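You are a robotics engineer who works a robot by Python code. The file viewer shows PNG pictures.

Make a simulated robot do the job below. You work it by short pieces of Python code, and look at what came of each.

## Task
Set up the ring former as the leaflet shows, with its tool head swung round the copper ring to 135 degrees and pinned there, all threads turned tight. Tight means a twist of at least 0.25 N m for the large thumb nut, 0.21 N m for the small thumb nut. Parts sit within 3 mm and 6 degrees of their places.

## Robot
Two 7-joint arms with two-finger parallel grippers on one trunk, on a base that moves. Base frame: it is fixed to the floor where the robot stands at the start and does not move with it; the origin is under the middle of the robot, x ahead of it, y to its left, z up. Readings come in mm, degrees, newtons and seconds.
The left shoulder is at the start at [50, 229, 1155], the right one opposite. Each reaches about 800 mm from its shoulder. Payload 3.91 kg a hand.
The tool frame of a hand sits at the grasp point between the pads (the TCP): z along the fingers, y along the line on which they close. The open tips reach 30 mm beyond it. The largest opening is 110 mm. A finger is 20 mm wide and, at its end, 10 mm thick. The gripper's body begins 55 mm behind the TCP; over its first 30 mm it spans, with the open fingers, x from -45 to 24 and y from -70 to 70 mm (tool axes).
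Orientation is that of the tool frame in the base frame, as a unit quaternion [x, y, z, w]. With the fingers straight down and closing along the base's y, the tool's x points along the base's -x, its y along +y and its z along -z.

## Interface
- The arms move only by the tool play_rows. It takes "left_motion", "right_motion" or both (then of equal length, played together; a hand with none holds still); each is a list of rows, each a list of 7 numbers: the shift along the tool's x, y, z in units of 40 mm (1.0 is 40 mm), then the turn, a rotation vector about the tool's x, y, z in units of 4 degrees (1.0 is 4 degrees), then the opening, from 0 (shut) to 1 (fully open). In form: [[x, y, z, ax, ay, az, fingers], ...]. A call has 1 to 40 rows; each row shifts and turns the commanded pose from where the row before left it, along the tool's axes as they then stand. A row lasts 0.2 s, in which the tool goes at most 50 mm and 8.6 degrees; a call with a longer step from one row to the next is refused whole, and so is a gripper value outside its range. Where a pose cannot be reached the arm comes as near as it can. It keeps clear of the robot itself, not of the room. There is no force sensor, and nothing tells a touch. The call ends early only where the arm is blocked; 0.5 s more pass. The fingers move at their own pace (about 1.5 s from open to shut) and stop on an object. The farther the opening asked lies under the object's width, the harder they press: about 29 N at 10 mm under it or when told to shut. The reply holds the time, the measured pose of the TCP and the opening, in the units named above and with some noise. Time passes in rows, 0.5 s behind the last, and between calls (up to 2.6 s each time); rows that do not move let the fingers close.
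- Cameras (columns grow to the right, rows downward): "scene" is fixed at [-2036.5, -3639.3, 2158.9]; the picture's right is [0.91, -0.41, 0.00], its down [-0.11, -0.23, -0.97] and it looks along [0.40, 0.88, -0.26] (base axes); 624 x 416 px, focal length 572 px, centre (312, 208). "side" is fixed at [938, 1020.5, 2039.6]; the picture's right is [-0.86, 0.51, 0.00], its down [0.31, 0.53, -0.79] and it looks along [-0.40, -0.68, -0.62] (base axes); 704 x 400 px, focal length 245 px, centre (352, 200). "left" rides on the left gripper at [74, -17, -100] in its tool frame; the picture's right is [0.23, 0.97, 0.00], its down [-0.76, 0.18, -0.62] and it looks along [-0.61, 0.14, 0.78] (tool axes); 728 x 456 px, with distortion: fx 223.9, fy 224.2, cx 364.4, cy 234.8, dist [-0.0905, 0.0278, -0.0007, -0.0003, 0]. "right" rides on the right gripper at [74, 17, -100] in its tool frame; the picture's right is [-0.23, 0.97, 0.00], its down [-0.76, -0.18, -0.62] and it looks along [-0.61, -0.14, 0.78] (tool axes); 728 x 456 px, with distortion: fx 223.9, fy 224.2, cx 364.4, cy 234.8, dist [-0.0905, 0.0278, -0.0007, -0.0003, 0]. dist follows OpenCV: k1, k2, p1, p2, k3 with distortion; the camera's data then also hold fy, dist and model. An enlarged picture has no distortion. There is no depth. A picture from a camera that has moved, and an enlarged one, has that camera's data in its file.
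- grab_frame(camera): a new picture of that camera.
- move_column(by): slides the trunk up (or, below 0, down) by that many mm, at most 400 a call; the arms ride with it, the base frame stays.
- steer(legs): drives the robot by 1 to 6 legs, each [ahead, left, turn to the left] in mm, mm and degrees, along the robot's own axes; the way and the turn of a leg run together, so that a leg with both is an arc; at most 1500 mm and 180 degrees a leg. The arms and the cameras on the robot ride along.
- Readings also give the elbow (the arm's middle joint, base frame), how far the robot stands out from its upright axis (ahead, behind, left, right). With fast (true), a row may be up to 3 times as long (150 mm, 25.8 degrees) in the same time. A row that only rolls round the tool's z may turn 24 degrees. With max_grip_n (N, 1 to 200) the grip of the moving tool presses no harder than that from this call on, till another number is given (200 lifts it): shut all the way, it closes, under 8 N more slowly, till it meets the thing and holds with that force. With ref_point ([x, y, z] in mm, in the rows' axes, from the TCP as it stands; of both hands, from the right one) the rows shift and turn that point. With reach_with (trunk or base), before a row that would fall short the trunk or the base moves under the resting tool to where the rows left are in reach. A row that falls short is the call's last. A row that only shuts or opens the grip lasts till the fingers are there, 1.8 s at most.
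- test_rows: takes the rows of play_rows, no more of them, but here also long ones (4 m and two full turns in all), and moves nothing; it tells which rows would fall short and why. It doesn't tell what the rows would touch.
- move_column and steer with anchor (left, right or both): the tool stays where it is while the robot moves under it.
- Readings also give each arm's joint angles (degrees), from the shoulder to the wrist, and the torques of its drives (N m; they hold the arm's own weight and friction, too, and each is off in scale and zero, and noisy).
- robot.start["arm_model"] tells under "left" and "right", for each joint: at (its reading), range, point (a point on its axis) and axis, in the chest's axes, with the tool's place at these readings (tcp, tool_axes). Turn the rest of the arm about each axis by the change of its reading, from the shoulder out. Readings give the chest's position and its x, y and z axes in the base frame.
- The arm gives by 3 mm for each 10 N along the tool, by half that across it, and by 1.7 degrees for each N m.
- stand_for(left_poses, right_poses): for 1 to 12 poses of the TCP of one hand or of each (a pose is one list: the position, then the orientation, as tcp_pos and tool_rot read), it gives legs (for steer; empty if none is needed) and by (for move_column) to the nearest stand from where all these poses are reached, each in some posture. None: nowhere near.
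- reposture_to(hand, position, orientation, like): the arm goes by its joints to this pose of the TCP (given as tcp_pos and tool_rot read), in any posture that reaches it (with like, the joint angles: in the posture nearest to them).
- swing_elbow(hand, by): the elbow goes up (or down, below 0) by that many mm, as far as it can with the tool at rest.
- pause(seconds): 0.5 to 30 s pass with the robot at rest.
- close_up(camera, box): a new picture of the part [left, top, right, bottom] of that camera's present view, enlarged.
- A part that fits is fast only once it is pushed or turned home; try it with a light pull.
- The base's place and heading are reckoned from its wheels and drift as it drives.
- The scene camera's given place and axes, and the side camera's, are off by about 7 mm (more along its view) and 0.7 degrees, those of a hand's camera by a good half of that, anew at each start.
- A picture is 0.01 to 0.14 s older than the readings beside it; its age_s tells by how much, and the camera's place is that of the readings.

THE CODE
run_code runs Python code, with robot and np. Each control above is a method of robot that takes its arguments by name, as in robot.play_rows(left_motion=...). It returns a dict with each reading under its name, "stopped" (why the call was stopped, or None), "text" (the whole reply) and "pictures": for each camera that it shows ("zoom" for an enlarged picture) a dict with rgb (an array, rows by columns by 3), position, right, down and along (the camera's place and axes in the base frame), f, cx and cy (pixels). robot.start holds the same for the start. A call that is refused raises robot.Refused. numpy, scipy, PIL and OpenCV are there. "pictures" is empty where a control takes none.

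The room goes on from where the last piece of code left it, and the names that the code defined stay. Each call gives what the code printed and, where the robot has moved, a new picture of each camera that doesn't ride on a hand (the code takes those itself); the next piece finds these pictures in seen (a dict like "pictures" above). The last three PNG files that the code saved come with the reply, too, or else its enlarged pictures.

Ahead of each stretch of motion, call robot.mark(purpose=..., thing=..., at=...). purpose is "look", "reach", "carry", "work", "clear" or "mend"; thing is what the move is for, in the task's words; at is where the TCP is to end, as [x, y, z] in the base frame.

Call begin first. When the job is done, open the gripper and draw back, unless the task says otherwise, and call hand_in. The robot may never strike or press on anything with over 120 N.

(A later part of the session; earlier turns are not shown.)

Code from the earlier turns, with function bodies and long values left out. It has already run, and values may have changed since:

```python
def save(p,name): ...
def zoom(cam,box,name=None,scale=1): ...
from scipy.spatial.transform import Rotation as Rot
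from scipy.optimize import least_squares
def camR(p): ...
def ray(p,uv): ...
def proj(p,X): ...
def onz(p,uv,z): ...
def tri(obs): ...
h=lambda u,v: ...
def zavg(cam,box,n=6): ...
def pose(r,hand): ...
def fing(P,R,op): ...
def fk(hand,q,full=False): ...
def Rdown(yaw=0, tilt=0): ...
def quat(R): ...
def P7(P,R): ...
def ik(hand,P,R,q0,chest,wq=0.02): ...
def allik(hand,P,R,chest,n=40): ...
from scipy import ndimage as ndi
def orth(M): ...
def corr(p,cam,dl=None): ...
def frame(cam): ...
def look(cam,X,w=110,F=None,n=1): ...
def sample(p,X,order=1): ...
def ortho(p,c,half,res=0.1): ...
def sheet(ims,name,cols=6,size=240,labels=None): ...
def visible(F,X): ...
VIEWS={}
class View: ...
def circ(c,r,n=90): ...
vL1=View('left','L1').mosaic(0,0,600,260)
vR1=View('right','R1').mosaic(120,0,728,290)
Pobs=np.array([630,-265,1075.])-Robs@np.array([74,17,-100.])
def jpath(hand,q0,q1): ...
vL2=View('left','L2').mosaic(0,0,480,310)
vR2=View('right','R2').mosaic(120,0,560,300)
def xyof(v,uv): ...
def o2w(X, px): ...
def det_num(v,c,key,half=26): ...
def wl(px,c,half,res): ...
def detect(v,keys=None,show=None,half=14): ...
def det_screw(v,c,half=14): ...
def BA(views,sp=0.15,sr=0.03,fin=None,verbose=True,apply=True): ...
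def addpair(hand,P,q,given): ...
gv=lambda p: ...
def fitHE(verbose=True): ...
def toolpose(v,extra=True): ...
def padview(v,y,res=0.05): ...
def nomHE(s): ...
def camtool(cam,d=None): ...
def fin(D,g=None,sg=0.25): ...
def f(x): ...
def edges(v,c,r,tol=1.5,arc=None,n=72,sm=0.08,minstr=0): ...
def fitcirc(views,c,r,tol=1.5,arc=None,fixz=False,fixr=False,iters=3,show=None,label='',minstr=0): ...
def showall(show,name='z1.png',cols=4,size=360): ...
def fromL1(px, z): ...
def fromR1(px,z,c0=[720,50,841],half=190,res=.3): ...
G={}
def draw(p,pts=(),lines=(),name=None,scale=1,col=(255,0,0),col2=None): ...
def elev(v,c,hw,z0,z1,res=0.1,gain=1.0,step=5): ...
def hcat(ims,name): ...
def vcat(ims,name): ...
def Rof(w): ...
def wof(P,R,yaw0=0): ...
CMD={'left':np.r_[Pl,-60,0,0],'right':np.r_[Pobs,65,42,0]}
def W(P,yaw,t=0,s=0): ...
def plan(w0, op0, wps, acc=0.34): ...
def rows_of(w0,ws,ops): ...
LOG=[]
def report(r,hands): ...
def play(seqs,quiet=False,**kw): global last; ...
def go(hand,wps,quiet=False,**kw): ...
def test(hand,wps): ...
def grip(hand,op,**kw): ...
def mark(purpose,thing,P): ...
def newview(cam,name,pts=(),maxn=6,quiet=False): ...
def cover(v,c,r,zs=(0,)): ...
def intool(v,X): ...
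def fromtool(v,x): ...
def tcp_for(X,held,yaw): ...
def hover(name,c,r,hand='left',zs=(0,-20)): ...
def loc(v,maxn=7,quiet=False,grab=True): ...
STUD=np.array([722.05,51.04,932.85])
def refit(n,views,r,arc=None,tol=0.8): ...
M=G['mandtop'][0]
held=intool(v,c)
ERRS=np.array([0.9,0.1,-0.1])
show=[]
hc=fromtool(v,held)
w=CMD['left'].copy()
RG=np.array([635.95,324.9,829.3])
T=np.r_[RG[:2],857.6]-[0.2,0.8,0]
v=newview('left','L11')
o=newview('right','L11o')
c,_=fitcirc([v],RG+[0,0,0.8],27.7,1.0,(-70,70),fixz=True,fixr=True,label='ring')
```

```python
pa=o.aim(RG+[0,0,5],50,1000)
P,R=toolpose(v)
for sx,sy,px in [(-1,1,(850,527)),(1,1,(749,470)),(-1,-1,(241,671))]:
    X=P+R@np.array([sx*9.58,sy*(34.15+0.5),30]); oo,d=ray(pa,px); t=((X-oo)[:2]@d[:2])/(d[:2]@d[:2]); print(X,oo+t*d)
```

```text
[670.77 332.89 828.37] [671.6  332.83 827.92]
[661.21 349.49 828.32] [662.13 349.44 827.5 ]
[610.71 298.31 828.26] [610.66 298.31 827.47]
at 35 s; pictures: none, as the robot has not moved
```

```python
grip('left',0,max_grip_n=12)
v=newview('left','L12'); cover(v,RG,36)
def fitring(views,c,R0=25.35,r0=2.35,tol=0.8,tilt=False,label='ring',arcs=None):
    # torus silhouettes: ray-to-centre-circle distance equals the wire radius
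    c=np.array(c,float); x=np.r_[c,0,0]; th=np.linspace(0,2*np.pi,720,endpoint=False)
    def cc(x,t): return x[:3]+Rot.from_rotvec(np.radians([x[3],x[4],0])).apply(R0*np.c_[np.cos(t),np.sin(t),0*t])
    for it in range(3):
        E=[]
        for vv in views:
            oo,_=vv.pose(); t=np.linspace(0,2*np.pi,72,endpoint=False); Cc=cc(x,t); Tn=cc(x,t+1e-3)-Cc; N=np.cross(Cc-oo,Tn); N/=np.linalg.norm(N,axis=1)[:,None]
            tl=tol if it==0 else 0.35; s=np.arange(-tl-.3,tl+.3,0.025)
            for sg in (-1,1):
                X=Cc[:,None]+sg*N[:,None]*(r0+s)[None,:,None]; im=vv.samp(X).astype(float); ch_=(im[...,0]-im[...,2])/(im.sum(-1)+30)
                g=-ndi.gaussian_filter1d(ch_,3,axis=1,order=1)[:,12:-12]; i=g.argmax(1); ok=(i>0)&(i<g.shape[1]-1)&(g.max(1)>0.35*np.median(g.max(1)))
                d=X[np.arange(72),i+12][ok]-oo; E.append((oo,d/np.linalg.norm(d,axis=1)[:,None],t[ok]))
        def res(y):
            out=[]
            for oo,d,t in E:
                Cc=cc(y,t); Tn=cc(y,t+1e-3)-Cc; n=np.cross(d,Tn); n/=np.linalg.norm(n,axis=1)[:,None]; out.append(np.abs(((Cc-oo)*n).sum(1))-r0)
            return np.r_[np.concatenate(out),y[3:]*(0.01 if tilt else 10)]
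        s_=least_squares(res,x,loss='cauchy',f_scale=0.1); x=s_.x
    e=np.abs(s_.fun[:-2]); print(label,x,'med %.2f'%np.median(e),(e<.15).sum(),len(e)); return x
print(fitring([vL1,vL2,vR1],RG)); x=fitring([v],RG); held=intool(v,x[:3]); print(held)
draw(v.aim(RG,40,900),lines=[circ(x[:3],25.35)],name='z1.png')
```

```text
left t36.2 cmd [635.75 324.1  857.6  -60.     0.     0.  ] err [-0.15  1.3   1.7  -0.1   0.    0.  ] op 55.3 
   q [73.4, 66.4, -93.0, 121.0, 74.7, -78.0, -3.9] tq [6.93, 1.62, 3.97, 1.65, -0.06, 0.06, 0.08]
loc L12 ['s1'] extra [ 0.23  0.19  0.17 -0.    0.   -0.  ] maxres 0.0 
   tool [636.3  323.15 857.54 -60.08   0.02   0.07] err [ 0.55 -0.95 -0.06 -0.08  0.02  0.07]
ring [635.84 324.81 829.51  -0.     0.  ] med 0.09 297 426
[635.84 324.81 829.51  -0.     0.  ]
ring [635.55 324.43 829.69   0.     0.  ] med 0.05 139 144
[ 1.49 -0.05 27.85]
at 36 s; pictures: scene, side, z1.png
```

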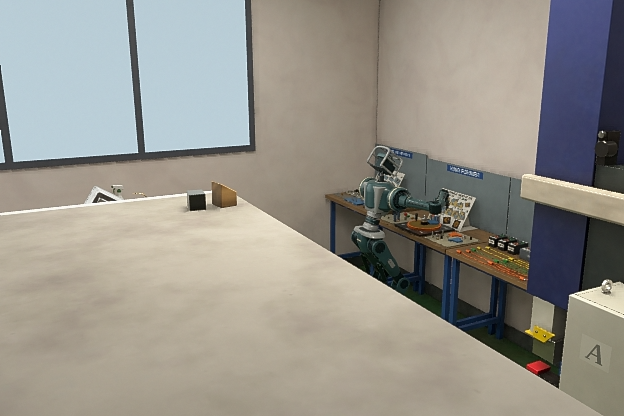

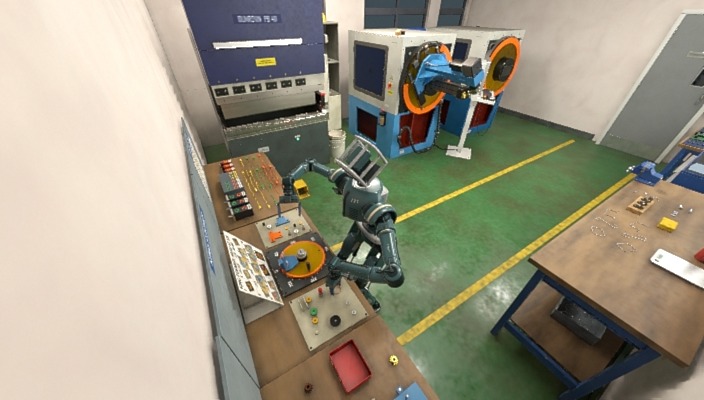

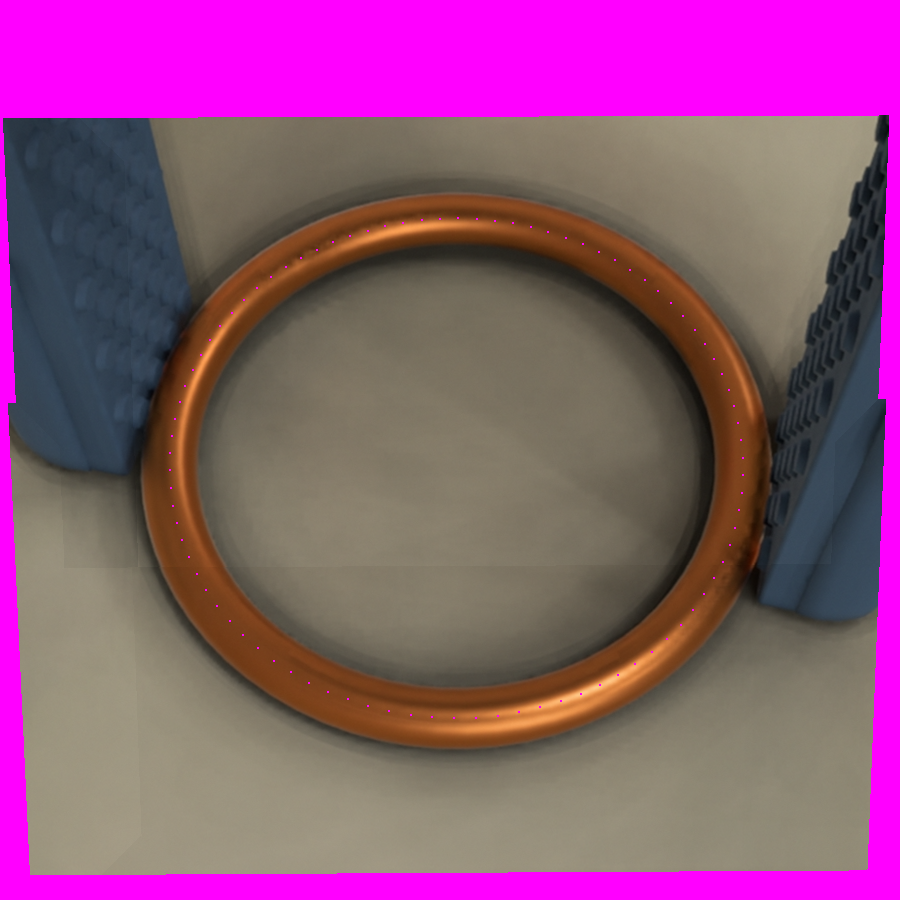

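```python
ERRS=np.array([0.6,0.4,0.1])
T=tcp_for([STUD[0],STUD[1],916.5],held,-60)-ERRS; w=CMD['left']
mark('carry','copper ring',T)
go('left',[(W([w[0],w[1],955],-60),None,28,45),(W([w[0]+25,w[1]-90,992],-60),None,42,60),(W([T[0],T[1],992],-60),None,42,22),(W(T,-60),None,14)])
v,o=hover('L13',[722.3,51,915],32,zs=(0,-22))
hc=fromtool(v,held); print('pred',hc)
x=fitring([v,o],hc,tilt=True); x1=fitring([v],hc)
cm,_=fitcirc([v,o],[722.05,51.04,910],20,0.8,None,fixr=True,label='mandrel top')
hcat([draw(q.aim([722.05,51,910],36,700),lines=[circ(x[:3],25.35),circ(cm,20)]) for q in (v,o)],'z1.png')
```

```text
left t39.8 cmd [722.23  49.37 944.25 -60.     0.     0.  ] err [ 0.87 -1.67 -1.05 -0.   -0.06  0.1 ] op 55.2 
   q [87.7, 13.5, -90.6, 88.9, 87.8, -88.9, 15.2] tq [12.51, -0.21, 5.83, 1.2, 0.01, 0.08, 0.01]
loc L13 ['n135', 's2', 't1'] extra [ 1.11 -1.36  0.09  0.   -0.01  0.02] maxres 0.4 
   tool [723.82  48.75 943.46 -60.01   0.05   0.03] err [ 1.58 -0.62 -0.79 -0.01  0.05  0.03]
loc L13o ['n90', 't4', 'n45', 'n180', 'n0', 'n225'] extra [-0.44  0.27 -0.3   0.02  0.02  0.  ] maxres 0.8 
   tool [ 697.6  -161.83 1049.52   64.84   42.09    0.12] err [ 0.67 -0.13 -0.68 -0.16  0.09  0.12]
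pred [723.06  50.   915.61]
ring [723.18  49.9  915.28  -0.02  -0.46] med 0.09 147 209
ring [723.01  50.04 915.76  -0.     0.  ] med 0.06 96 132
mandrel top [722.31  50.64 910.37] r 20.00 med 0.07 in 85/125
at 40 s; pictures: scene, side, z1.png
```

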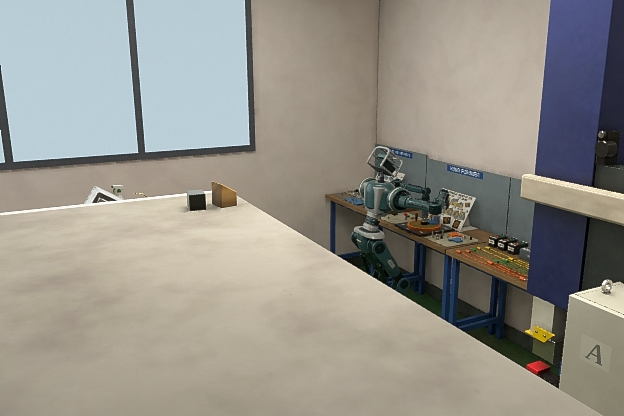

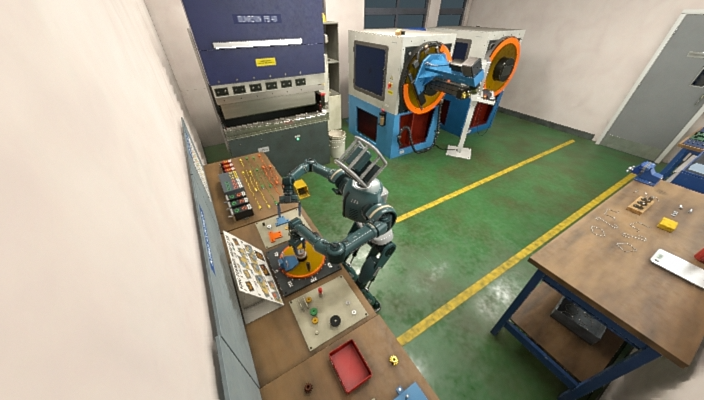

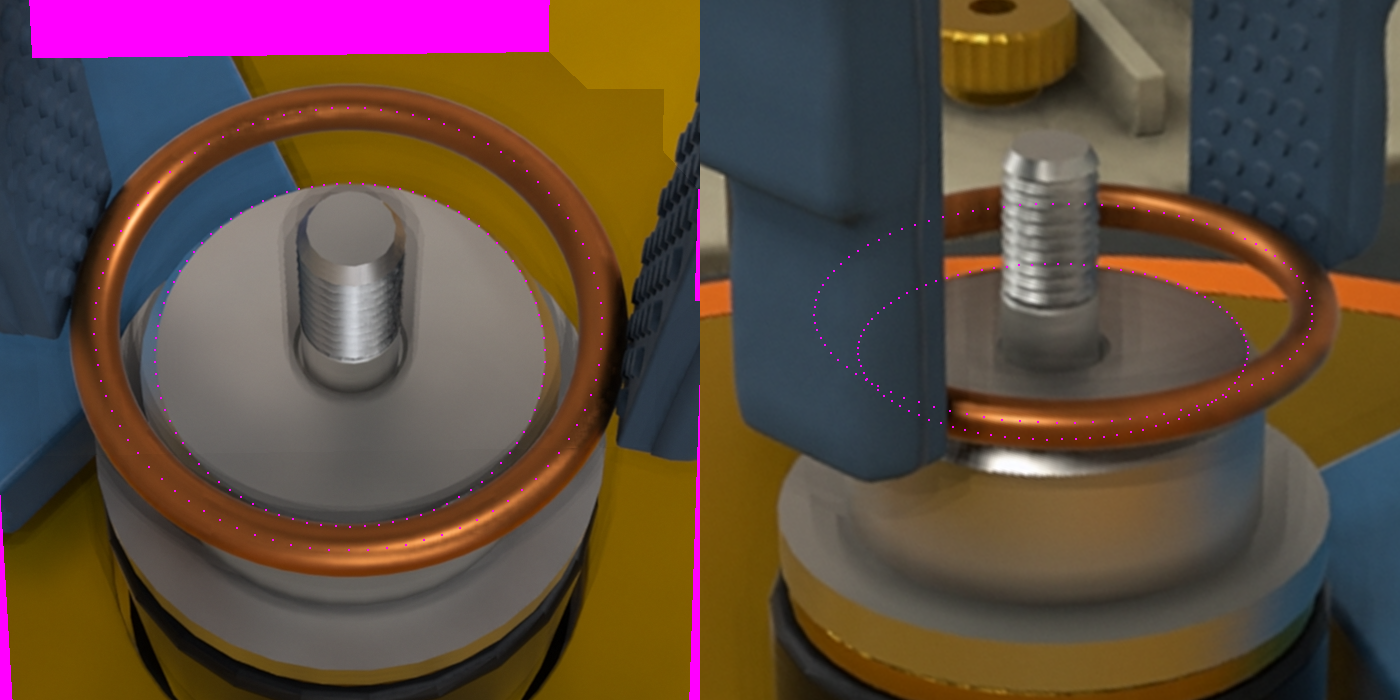

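```python
w=CMD['left'].copy(); w[:2]+=[-0.6,0.5]
mark('carry','copper ring',[w[0],w[1],w[2]-21])
go('left',[(w+[0,0,-1.5,0,0,0],None,3,1),(w+[0,0,-21.2,0,0,0],None,6)])
v,o=hover('L14',[722.3,51,895],32,zs=(0,15))
hc=fromtool(v,held); print('pred',hc)
x=fitring([v,o],hc,tilt=True)
hcat([draw(q.aim([722.05,51,900],36,700),lines=[circ(x[:3],25.35)]) for q in (v,o)],'z1.png')
```

```text
left t40.8 cmd [721.63  49.87 923.05 -60.     0.     0.  ] err [ 0.97 -0.57  1.15 -0.1   0.    0.  ] op 55.2 
   q [85.7, 13.8, -91.7, 89.1, 85.9, -87.2, 15.2] tq [12.43, 0.31, 5.13, 1.43, -0.06, 0.01, -0.02]
loc L14 ['n135', 't1'] extra [-0.13  0.44 -0.13 -0.01 -0.   -0.01] maxres 0.1 
   tool [722.39  49.88 923.51 -60.06   0.09   0.05] err [ 0.76  0.01  0.46 -0.06  0.09  0.05]
loc L14o ['n90', 't4', 'n45', 'n180', 'n0', 'n225'] extra [-0.62  0.17 -0.35  0.01  0.02  0.02] maxres 0.5 
   tool [ 697.5  -161.88 1049.41   64.83   42.1     0.13] err [ 0.58 -0.18 -0.79 -0.17  0.1   0.13]
pred [721.65  51.12 895.65]
ring [721.56  51.38 895.58   1.75   0.69] med 0.07 124 175
at 41 s; pictures: scene, side, z1.png
```

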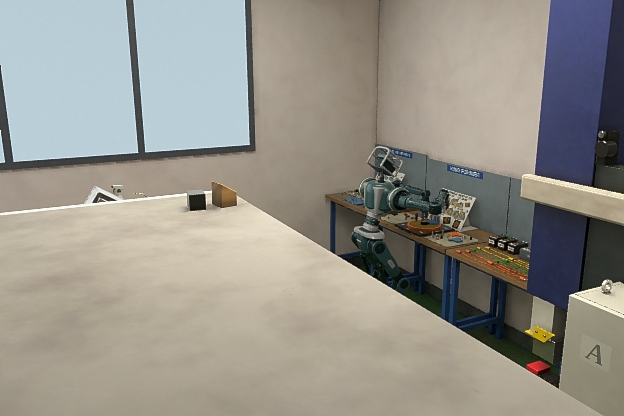

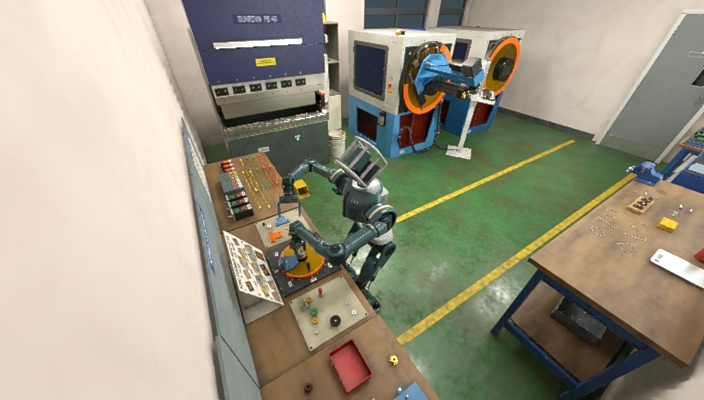

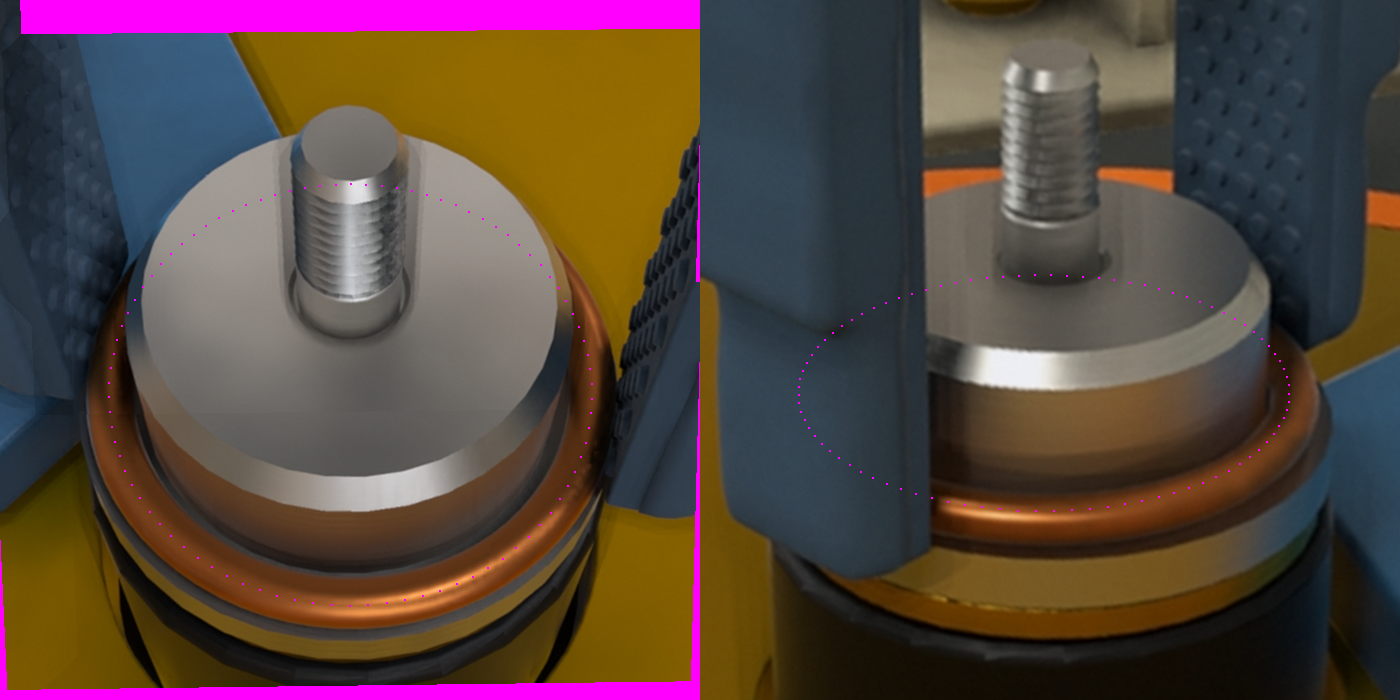

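```python
w=CMD['left'].copy()
mark('clear','copper ring',w); go('left',[(w+[0,0,-0.6,0,0,0],None,2)],quiet=True); grip('left',66)
B=G['black'][0]; T=np.r_[B[:2],865.8]-[0.4,0.3,0]
mark('reach','black clamp disc',T)
go('left',[(W([w[0],w[1],992],-60),None,35,25),(W([T[0],T[1]-90,985],-60),66,45,70),(W([T[0],T[1],925],-60),None,40,30),(W(T,-60),None,16)])
v=newview('left','L15'); cover(v,B,36)
o=newview('right','L15o'); cover(o,[722,51,886],34,(0,45))
c,_=fitcirc([v],B,26.8,1.0,(-70,70),fixz=True,fixr=True,label='black'); print(intool(v,c))
x=fitring([o],[722.3,50.7,894.4],tol=0.6)
hcat([draw(v.aim(B,45,700),lines=[circ(c,26.8)]),draw(o.aim([722,51,900],45,700),lines=[circ([722.2,50.8,894.4],25.35)])],'z1.png')
```

```text
left t41.6 cmd [721.63  49.87 922.45 -60.     0.     0.  ] err [ 0.57 -0.17 -0.45 -0.1   0.    0.  ] op 66.0 
   q [85.6, 13.8, -91.8, 89.1, 85.8, -87.1, 15.2] tq [12.19, 0.15, 5.6, 1.24, 0.03, 0.01, 0.01]
left t45.7 cmd [717.93 479.97 865.8  -60.     0.     0.  ] err [ 1.07 -2.37 -0.8  -0.1   0.    0.  ] op 66.0 
   q [76.6, 70.4, -91.3, 91.0, 85.2, -76.2, -39.0] tq [8.35, 3.33, 5.62, 1.37, -0.04, 0.08, 0.04]
loc L15 ['s3'] extra [-0.44  0.19  0.28 -0.   -0.01  0.  ] maxres 0.1 
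   tool [719.93 478.57 864.78 -60.12   0.06  -0.02] err [ 2.   -1.39 -1.02 -0.12  0.06 -0.02]
loc L15o ['n90', 't4', 'n45', 'n180', 'n0', 'n225'] extra [-0.59  0.27 -0.25  0.02  0.02  0.01] maxres 0.6 
   tool [ 697.63 -161.77 1049.28   64.84   42.09    0.14] err [ 0.7  -0.07 -0.93 -0.16  0.09  0.14]
black [718.35 480.56 844.5 ] r 26.80 med 0.03 in 72/72
[ 2.53 -0.37 20.27]
ring [722.    50.25 895.2   -0.    -0.  ] med 0.09 37 60
at 46 s; pictures: scene, side, z1.png
```

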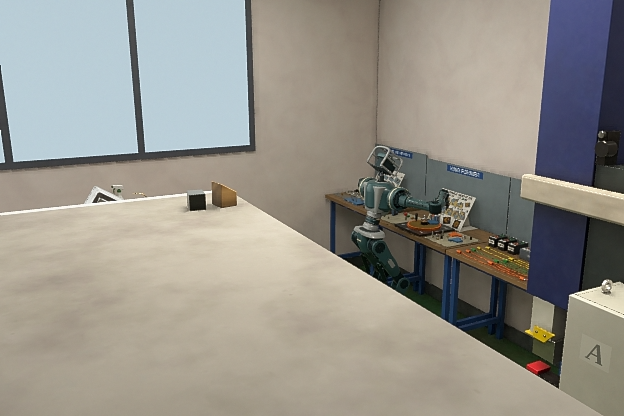

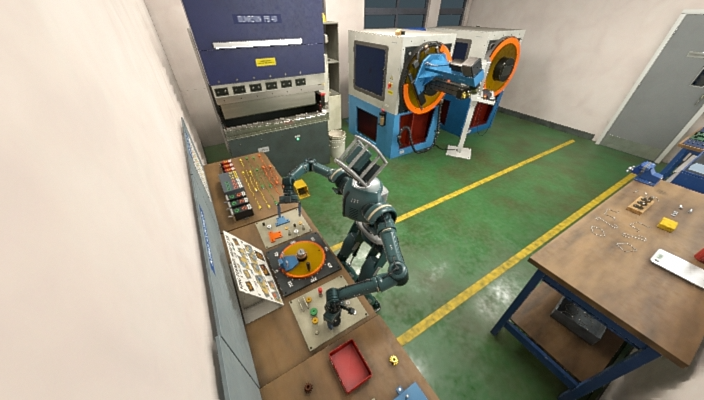

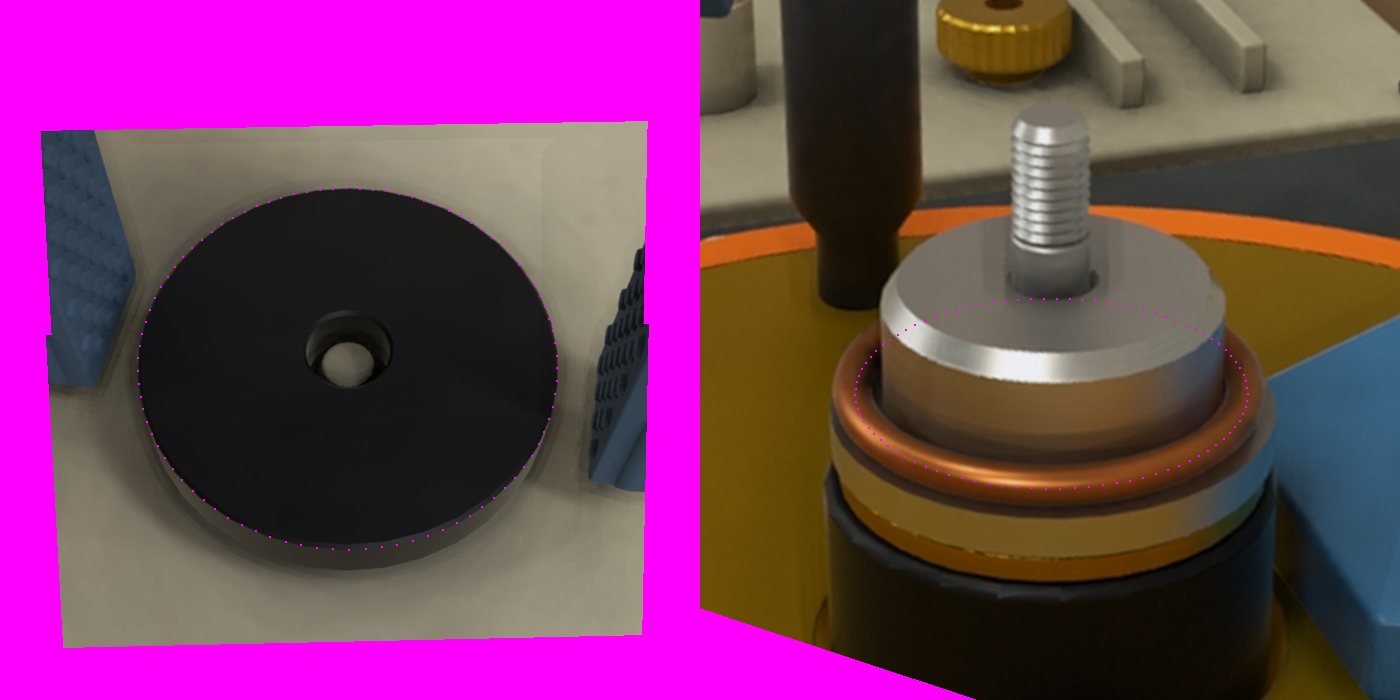

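```python
grip('left',0,max_grip_n=20)
v=newview('left','L16',quiet=True); cover(v,B,30)
c,_=fitcirc([v],B,26.8,1.0,(-60,60),fixz=True,fixr=True,label='black'); held=intool(v,c); print(held)
ERRS=np.array([0.9,0.2,-0.3])
T=tcp_for([STUD[0],STUD[1],933+7.5+4],held,-60)-ERRS; w=CMD['left']
mark('carry','black clamp disc',T)
go('left',[(W([w[0],w[1],955],-60),None,30,45),(W([w[0],w[1]-120,992],-60),None,45,60),(W([T[0],T[1],992],-60),None,45,22),(W(T,-60),None,12)])
v,o=hover('L17',[722.3,51,944],30,zs=(0,-25))
hc=fromtool(v,held); print('pred',hc)
c,rr=fitcirc([v,o],hc,26.8,1.0,[(-60,60),(-80,10)],fixr=True,label='top')
hcat([draw(x.aim([722.05,51,938],36,700),lines=[circ(c,26.8),circ(STUD,4,30)],pts=[c]) for x in (v,o)],'z1.png')
```

```text
left t46.4 cmd [717.93 479.97 865.8  -60.     0.     0.  ] err [ 0.87 -2.27 -0.7  -0.1   0.    0.  ] op 52.4 
   q [76.6, 70.4, -91.3, 91.0, 85.1, -76.2, -39.0] tq [8.7, 2.59, 5.41, 1.01, 0.03, 0.09, 0.02]
black [718.6  480.62 844.5 ] r 26.80 med 0.03 in 71/71
[ 2.36 -0.04 20.31]
left t50.2 cmd [722.37  48.82 965.11 -60.     0.     0.  ] err [ 2.43 -1.22 -1.51 -0.1   0.    0.  ] op 52.7 
   q [89.0, 13.6, -88.9, 88.8, 89.0, -90.8, 15.0] tq [13.19, 1.02, 6.13, 1.1, 0.05, 0.06, -0.02]
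loc L17 ['n135', 'n45', 's2', 't1'] extra [ 0.58  0.15 -0.94  0.03  0.14 -0.02] maxres 0.4 
   tool [725.35  49.22 963.78 -60.02   0.11   0.04] err [ 2.98  0.4  -1.33 -0.02  0.11  0.04]
loc L17o ['n90', 't4', 'n45', 'n180', 'n0', 'n225'] extra [-0.53  0.2  -0.44  0.01  0.01  0.01] maxres 0.4 
   tool [ 697.58 -161.89 1049.39   64.84   42.11    0.13] err [ 0.65 -0.19 -0.82 -0.16  0.11  0.13]
pred [724.16  51.21 943.47]
top [724.24  51.11 943.31] r 26.80 med 0.05 in 120/140
at 50 s; pictures: scene, side, z1.png
```

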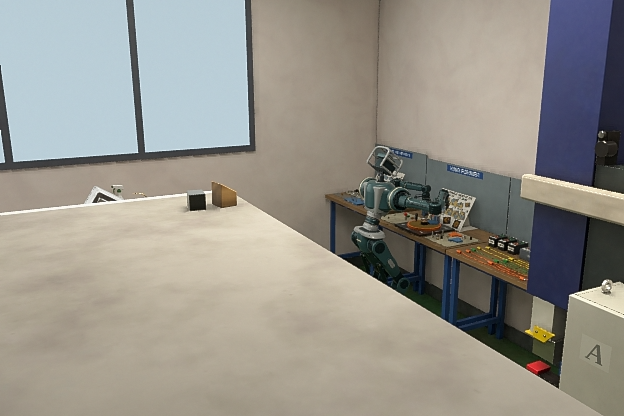

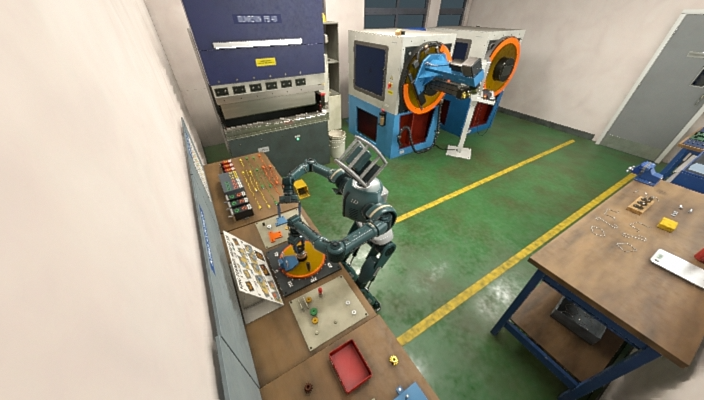

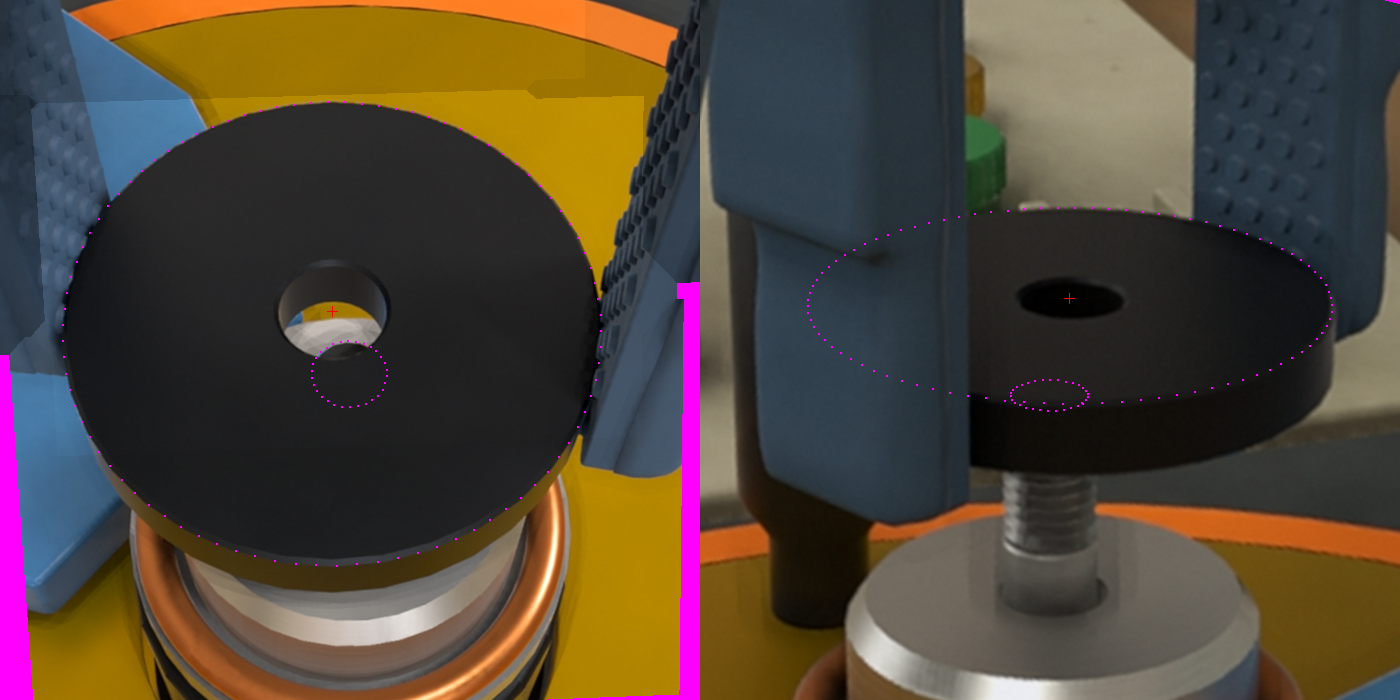

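```python
for cmd,r_ in LOG:
    w=cmd['left']; q=np.array(r_['left_joint angles']); chp=np.array(r_['chest position']); A=np.array(r_['chest axes'])
    p,_=fk('left',q); p=A.T@p+chp
    print('%.1f'%r_['clock'],w[:3],'read',np.array(r_['left_tcp_pos'])-w[:3],'fk',p-w[:3],'chest',chp,'R',np.array(r_['right_tcp_pos'])-Pobs,r_['trunk travel left (down, up)'])
for n,x in VIEWS.items():
    if x.cam=='left' and hasattr(x,'w'): print(n,x.cmd[:3],x.w-x.cmd,len(x.obs),toolpose(x,False)[0]-x.cmd[:3])
```

```text
12.9 [817.4 481.8 866.5] read [ 0.9 -0.5  0.8] fk [ 0.49 -1.28  0.09] chest [ 272.2   49.4 1154.7] R [0.47 0.2  0.1 ] [-375.0, 128.0]
13.8 [817.4 481.8 866.5] read [ 1.  -0.6  0.7] fk [ 0.49 -1.28  0.09] chest [ 272.2   49.4 1154.7] R [0.47 0.2  0.1 ] [-375.0, 128.0]
17.6 [723.24  49.62 967.23] read [1.76 0.18 0.77] fk [ 0.75 -0.59  0.45] chest [ 272.7   49.5 1154.2] R [0.07 1.1  0.6 ] [-375.0, 128.0]
18.9 [721.44  49.91 953.23] read [0.76 1.29 0.57] fk [ 0.03 -0.44  0.27] chest [ 272.7   49.5 1154.2] R [0.17 1.1  0.5 ] [-375.0, 128.0]
20.0 [721.84  49.71 912.6 ] read [ 1.46 -1.01  0.1 ] fk [ 0.33 -0.87  1.27] chest [ 272.6   49.5 1154.2] R [0.07 1.1  0.6 ] [-375.0, 128.0]
20.6 [721.84  49.71 912.6 ] read [ 1.46 -1.11  0.  ] fk [ 0.33 -0.87  1.17] chest [ 272.6   49.5 1154.1] R [0.07 1.1  0.6 ] [-375.0, 128.0]
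24.2 [713.05 394.6  867.4 ] read [0.45 1.3  0.3 ] fk [-0.07  2.51 -1.41] chest [ 272.8   50.7 1154.9] R [0.07 1.1  0.6 ] [-375.0, 128.0]
25.2 [713.05 394.6  867.4 ] read [0.45 1.2  0.3 ] fk [-0.33  1.98 -1.34] chest [ 272.8   50.7 1154.9] R [0.07 1.1  0.6 ] [-375.0, 128.0]
28.7 [720.2   52.54 977.54] read [ 0.1  -0.14 -0.04] fk [ 0.25  1.88 -1.53] chest [ 273.    50.7 1155. ] R [0.17 1.1  0.5 ] [-375.0, 128.0]
30.6 [720.76  51.67 926.74] read [0.34 0.43 0.86] fk [0.44 1.31 0.26] chest [ 272.9   51.1 1155.7] R [0.07 1.1  0.6 ] [-375.0, 128.0]
31.6 [720.76  51.67 926.74] read [ 1.04 -0.37  0.96] fk [1.66 1.17 0.18] chest [ 273.    51.1 1155.7] R [0.07 1.1  0.5 ] [-375.0, 128.0]
35.1 [635.75 324.1  857.6 ] read [-0.45  1.4   1.7 ] fk [-0.26 -0.51 -0.5 ] chest [ 272.    49.4 1156.3] R [-0.13  0.9   0.7 ] [-375.0, 128.0]
36.2 [635.75 324.1  857.6 ] read [-0.15  1.3   1.7 ] fk [-0.48 -1.17 -0.7 ] chest [ 272.    49.6 1156.2] R [-0.13  0.9   0.6 ] [-375.0, 128.0]
39.8 [722.23  49.37 944.25] read [ 0.87 -1.67 -1.05] fk [ 0.47 -1.09 -1.63] chest [ 272.1   50.1 1152.2] R [0.17 1.1  0.6 ] [-375.0, 128.0]
40.8 [721.63  49.87 923.05] read [ 0.97 -0.57  1.15] fk [-0.21 -0.03 -0.39] chest [ 272.    50.1 1152.3] R [-0.03  1.1   0.6 ] [-375.0, 128.0]
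41.0 [721.63  49.87 922.45] read [ 0.97 -0.37  1.75] fk [-0.28 -0.03  0.26] chest [ 271.9   50.1 1152.3] R [-0.03  1.1   0.6 ] [-375.0, 128.0]
41.6 [721.63  49.87 922.45] read [ 0.57 -0.17 -0.45] fk [-0.33  0.07 -1.14] chest [ 272.    50.1 1152.2] R [0.07 1.   0.5 ] [-375.0, 128.0]
45.7 [717.93 479.97 865.8 ] read [ 1.07 -2.37 -0.8 ] fk [ 0.66 -0.05 -1.55] chest [ 272.2   51.2 1156.6] R [0.07 1.1  0.4 ] [-375.0, 128.0]
46.4 [717.93 479.97 865.8 ] read [ 0.87 -2.27 -0.7 ] fk [ 0.71  0.25 -1.5 ] chest [ 272.1   51.2 1156.6] R [0.07 1.   0.6 ] [-375.0, 128.0]
50.2 [722.37  48.82 965.11] read [ 2.43 -1.22 -1.51] fk [ 3.01  0.4  -2.03] chest [ 273.2   50.5 1154.1] R [0.17 1.1  0.5 ] [-375.0, 128.0]
L3 [817.4 481.8 866.5] [ 1.36 -0.48 -0.5  -0.13  0.19  0.16] 1 [ 2.11 -0.33 -0.  ]
L4 [817.4 481.8 866.5] [ 1.37 -0.52 -0.58 -0.14  0.18  0.17] 1 [ 2.11 -0.32 -0.11]
L5 [723.24  49.62 967.23] [ 1.09  0.21 -0.17 -0.06  0.21  0.05] 4 [ 1.64 -0.61 -1.97]
L6 [721.44  49.91 953.23] [ 0.56  0.44 -0.11 -0.07  0.16  0.06] 3 [-0.12 -0.35 -1.22]
L7 [713.05 394.6  867.4 ] [-0.12  1.32  0.03 -0.08  0.19  0.04] 2 [-0.11 -0.03  0.26]
L8 [713.05 394.6  867.4 ] [-0.1   1.16  0.04 -0.11  0.19  0.08] 2 [-0.07 -0.03  0.28]
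L9 [720.2   52.54 977.54] [ 0.2   1.16 -0.31 -0.1   0.16  0.06] 4 [ 0.36  0.99 -0.7 ]
L10 [720.76  51.67 926.74] [ 0.51  0.5   0.6  -0.12  0.09  0.03] 3 [-0.4  -0.09  0.66]
L11 [635.75 324.1  857.6 ] [ 0.14 -0.15  0.69 -0.07  0.15  0.09] 1 [-0.55  0.51  0.11]
L12 [635.75 324.1  857.6 ] [ 0.55 -0.95 -0.06 -0.08  0.02  0.07] 1 [ 0.21 -0.92 -0.06]
L13 [722.23  49.37 944.25] [ 1.58 -0.62 -0.79 -0.01  0.05  0.03] 3 [ 1.47 -2.1   0.13]
L14 [721.63  49.87 923.05] [ 0.76  0.01  0.46 -0.06  0.09  0.05] 2 [0.67 0.3  0.08]
L15 [717.93 479.97 865.8 ] [ 2.   -1.39 -1.02 -0.12  0.06 -0.02] 1 [ 2.11 -0.85 -0.92]
L16 [717.93 479.97 865.8 ] [ 1.87 -1.35 -0.99 -0.11  0.06  0.01] 1 [ 1.96 -0.82 -0.92]
L17 [722.37  48.82 965.11] [ 2.98  0.4  -1.33 -0.02  0.11  0.04] 4 [ 2.69 -0.58 -2.12]
at 50 s; pictures: none, as the robot has not moved
```

```python
w=CMD['left'].copy(); w[:2]+=(STUD[:2]-c[:2]); w[2]-=1.8
go('left',[(w,None,2)])
v=newview('left','L18'); hc=fromtool(v,held); print('pred',hc, hc[:2]-STUD[:2])
```

```text
left t51.0 cmd [720.18  48.74 963.31 -60.     0.     0.  ] err [ 2.32 -0.14 -0.31 -0.1   0.    0.  ] op 52.7 
   q [88.8, 13.8, -89.0, 89.6, 88.8, -90.7, 15.5] tq [12.67, 0.72, 6.01, 1.14, -0.02, 0.08, 0.09]
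loc L18 ['n135', 'n45', 's2', 't1'] extra [ 0.93  0.14 -0.38 -0.    0.   -0.05] maxres 0.3 
   tool [722.06  49.52 961.89 -60.06   0.07   0.04] err [ 1.88  0.77 -1.41 -0.06  0.07  0.04]
pred [720.87  51.53 941.58] [-1.18  0.49]
at 51 s; pictures: scene, side, 457_zoom.png, 458_zoom.png, 459_zoom.png
```

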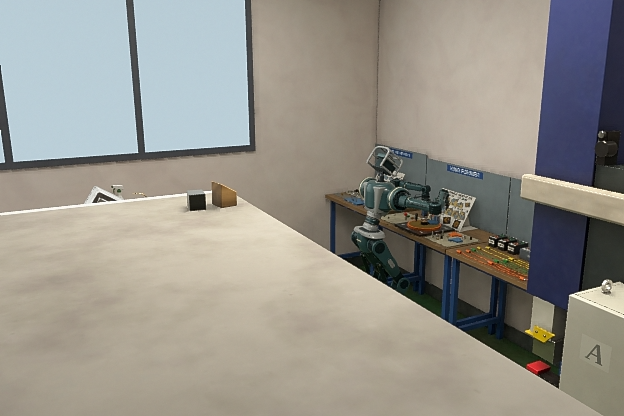

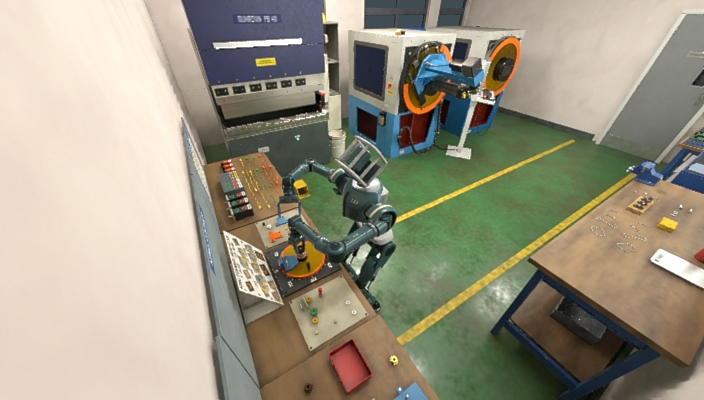

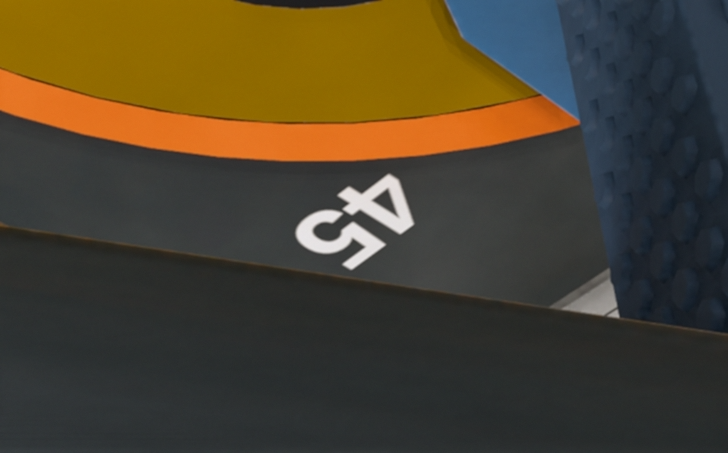

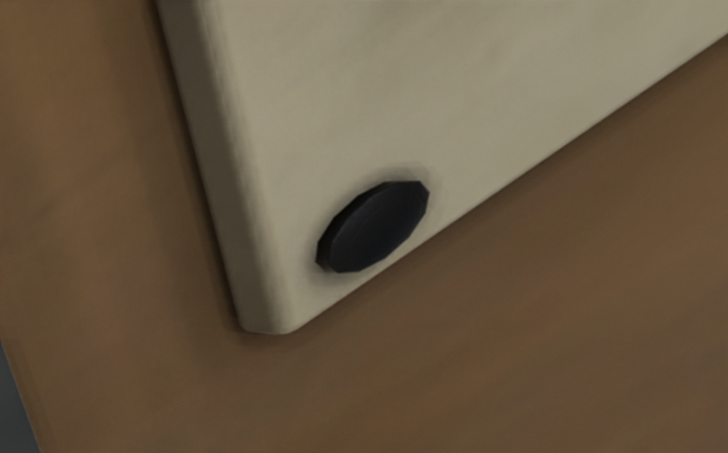

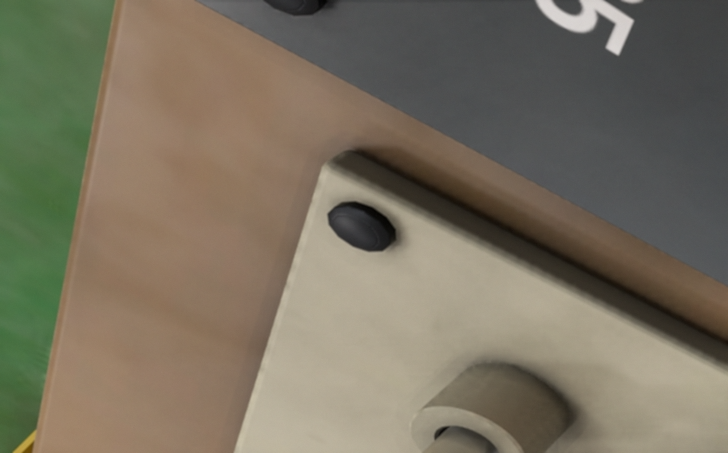

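```python
w=CMD['left'].copy(); w[:2]+=[1.15,-0.3]
zf=w[2]-(941.5-917.6)-0.8
mark('carry','black clamp disc',[w[0],w[1],zf])
go('left',[(w+[0,0,-0.5,0,0,0],None,2,0.5),(w+[0,0,-6,0,0,0],None,2.5,0),(W([w[0],w[1],zf],-60),None,7)])
v,o=hover('L19',[722.3,51,918],30,zs=(0,15))
hc=fromtool(v,held); print('pred',hc)
c,rr=fitcirc([v,o],hc,26.8,1.0,[(-60,60),(-80,10)],fixr=True,label='top')
hcat([draw(x.aim([722.05,51,915],36,700),lines=[circ(c,26.8),circ(STUD,4,30)],pts=[c]) for x in (v,o)],'z1.png')
```

```text
left t52.4 cmd [721.33  48.44 938.61 -60.     0.     0.  ] err [ 1.57 -0.44  1.79 -0.   -0.1  -0.06] op 52.7 
   q [86.5, 13.6, -90.3, 89.0, 86.5, -88.8, 15.2] tq [12.5, -0.03, 5.12, 0.77, 0.03, 0.13, 0.04]
loc L19 ['n135', 's2', 't1'] extra [ 0.91  0.02 -0.67 -0.01 -0.03  0.04] maxres 0.7 
   tool [723.05  48.55 938.42 -59.99   0.12   0.09] err [ 1.72  0.1  -0.19  0.01  0.12  0.09]
loc L19o ['n90', 't4', 'n45', 'n180', 'n0', 'n225'] extra [-0.48  0.22 -0.36  0.02  0.02  0.  ] maxres 0.5 
   tool [ 697.49 -161.81 1049.48   64.84   42.1     0.12] err [ 0.57 -0.11 -0.72 -0.16  0.1   0.12]
pred [721.88  50.55 918.11]
top [721.82  50.77 918.3 ] r 26.80 med 0.05 in 97/128
at 52 s; pictures: scene, side, z1.png
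```

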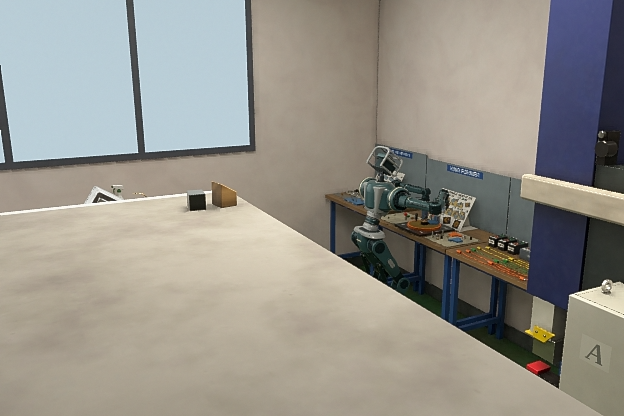

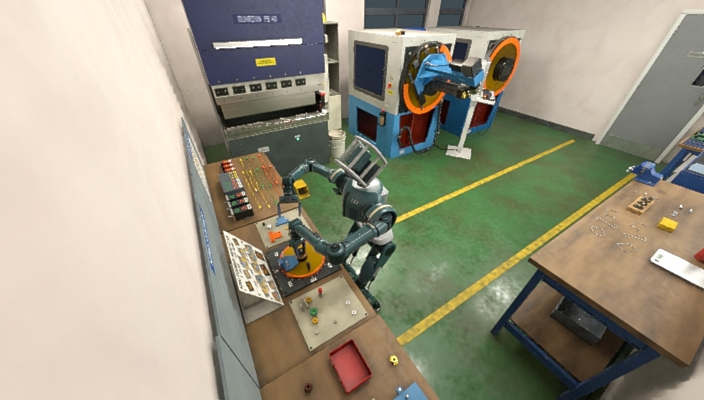

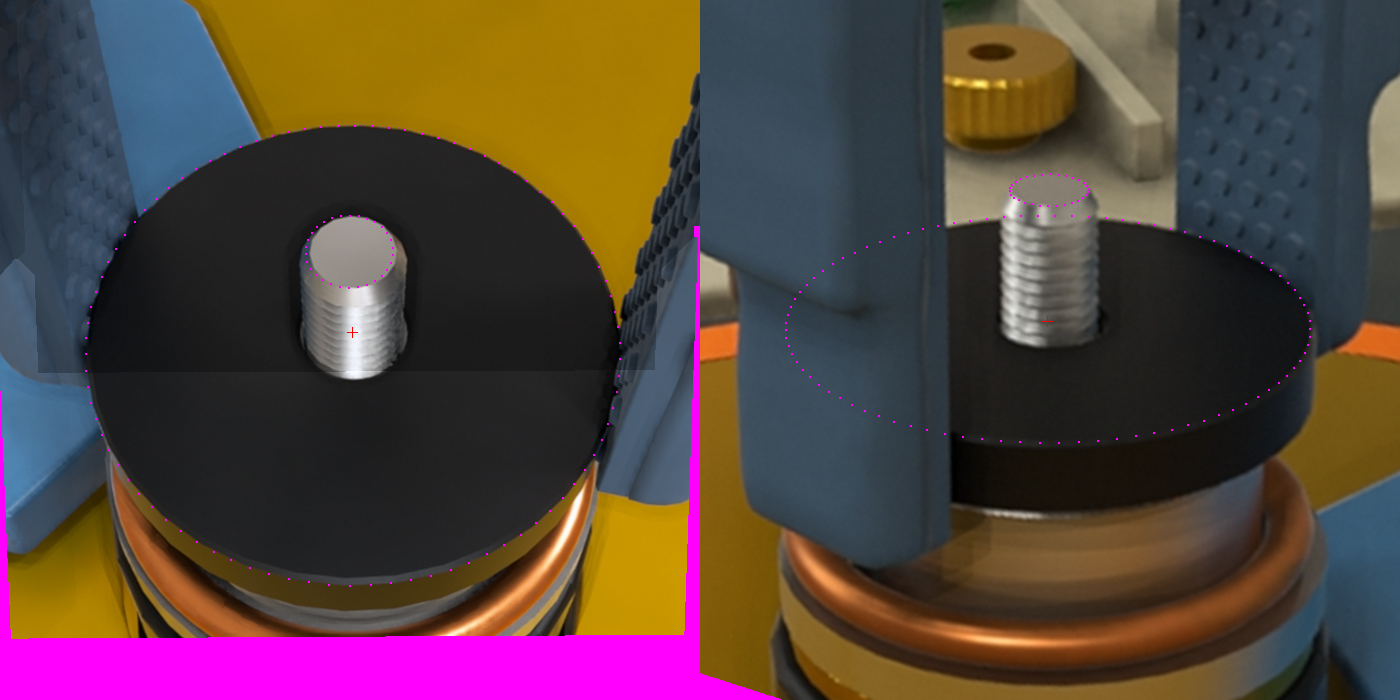

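```python
w=CMD['left'].copy()
mark('clear','black clamp disc',w); grip('left',64)
ERRT=np.array([1.2,-0.3,-0.4])
N=G['green'][0]; T=np.r_[N[:2],863]-ERRT
wps=[(W([w[0],w[1],990],-60),None,35,20),(W([T[0]-12,T[1]-40,975],70),50,45,50),(W([T[0],T[1],915],80),None,40,25),(W(T,80),None,16)]
test('left',wps)
mark('reach','large thumb nut',T); go('left',wps)
v=newview('left','L20'); cover(v,N,28)
o=newview('right','L20o'); cover(o,[722,51,886],34,(0,45))
c,_=fitcirc([v],N,5.3,1.0,None,fixz=True,label='green'); print(intool(v,c))
fitcirc([o],[722.05,51.04,917.5],26.8,0.8,(-80,80),fixr=True,fixz=True,label='black top')
hcat([draw(v.aim(N,45,700),lines=[circ(c,5.3)]),elev(o,STUD,35,875,945)],'z1.png')
```

```text
left t52.9 cmd [721.33  48.44 938.61 -60.     0.     0.  ] err [ 1.57 -0.44 -1.01 -0.   -0.1  -0.06] op 63.3 
   q [86.4, 13.6, -90.4, 88.9, 86.5, -88.7, 15.2] tq [12.46, -0.1, 5.58, 1.28, 0.05, 0.07, -0.01]
25 every row is in reach
left t58.3 cmd [789.58 384.51 863.4   80.     0.     0.  ] err [-0.18  0.49 -0.1  -0.3  -0.23 -0.1 ] op 49.6 
   q [78.2, 52.1, -90.6, 81.1, 84.5, -78.9, 109.2] tq [11.36, 1.51, 5.34, 0.66, 0.03, 0.16, 0.05]
loc L20 [] extra [0. 0. 0. 0. 0. 0.] maxres 0.0 
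   tool [791.16 385.34 863.01  79.83  -0.13  -0.07] err [ 1.58  0.83 -0.39 -0.17 -0.13 -0.07]
loc L20o ['n90', 't4', 'n45', 'n180', 'n0', 'n225'] extra [-0.57  0.2  -0.34  0.02  0.03  0.01] maxres 1.1 
   tool [ 697.56 -161.84 1049.44   64.84   42.1     0.12] err [ 0.63 -0.14 -0.76 -0.16  0.1   0.12]
green [790.96 384.4  842.98] r 5.18 med 0.16 in 24/56
[ 0.91  0.06 20.03]
black top [722.62  52.05 917.5 ] r 26.80 med 0.09 in 43/57
at 58 s; pictures: scene, side, z1.png
```

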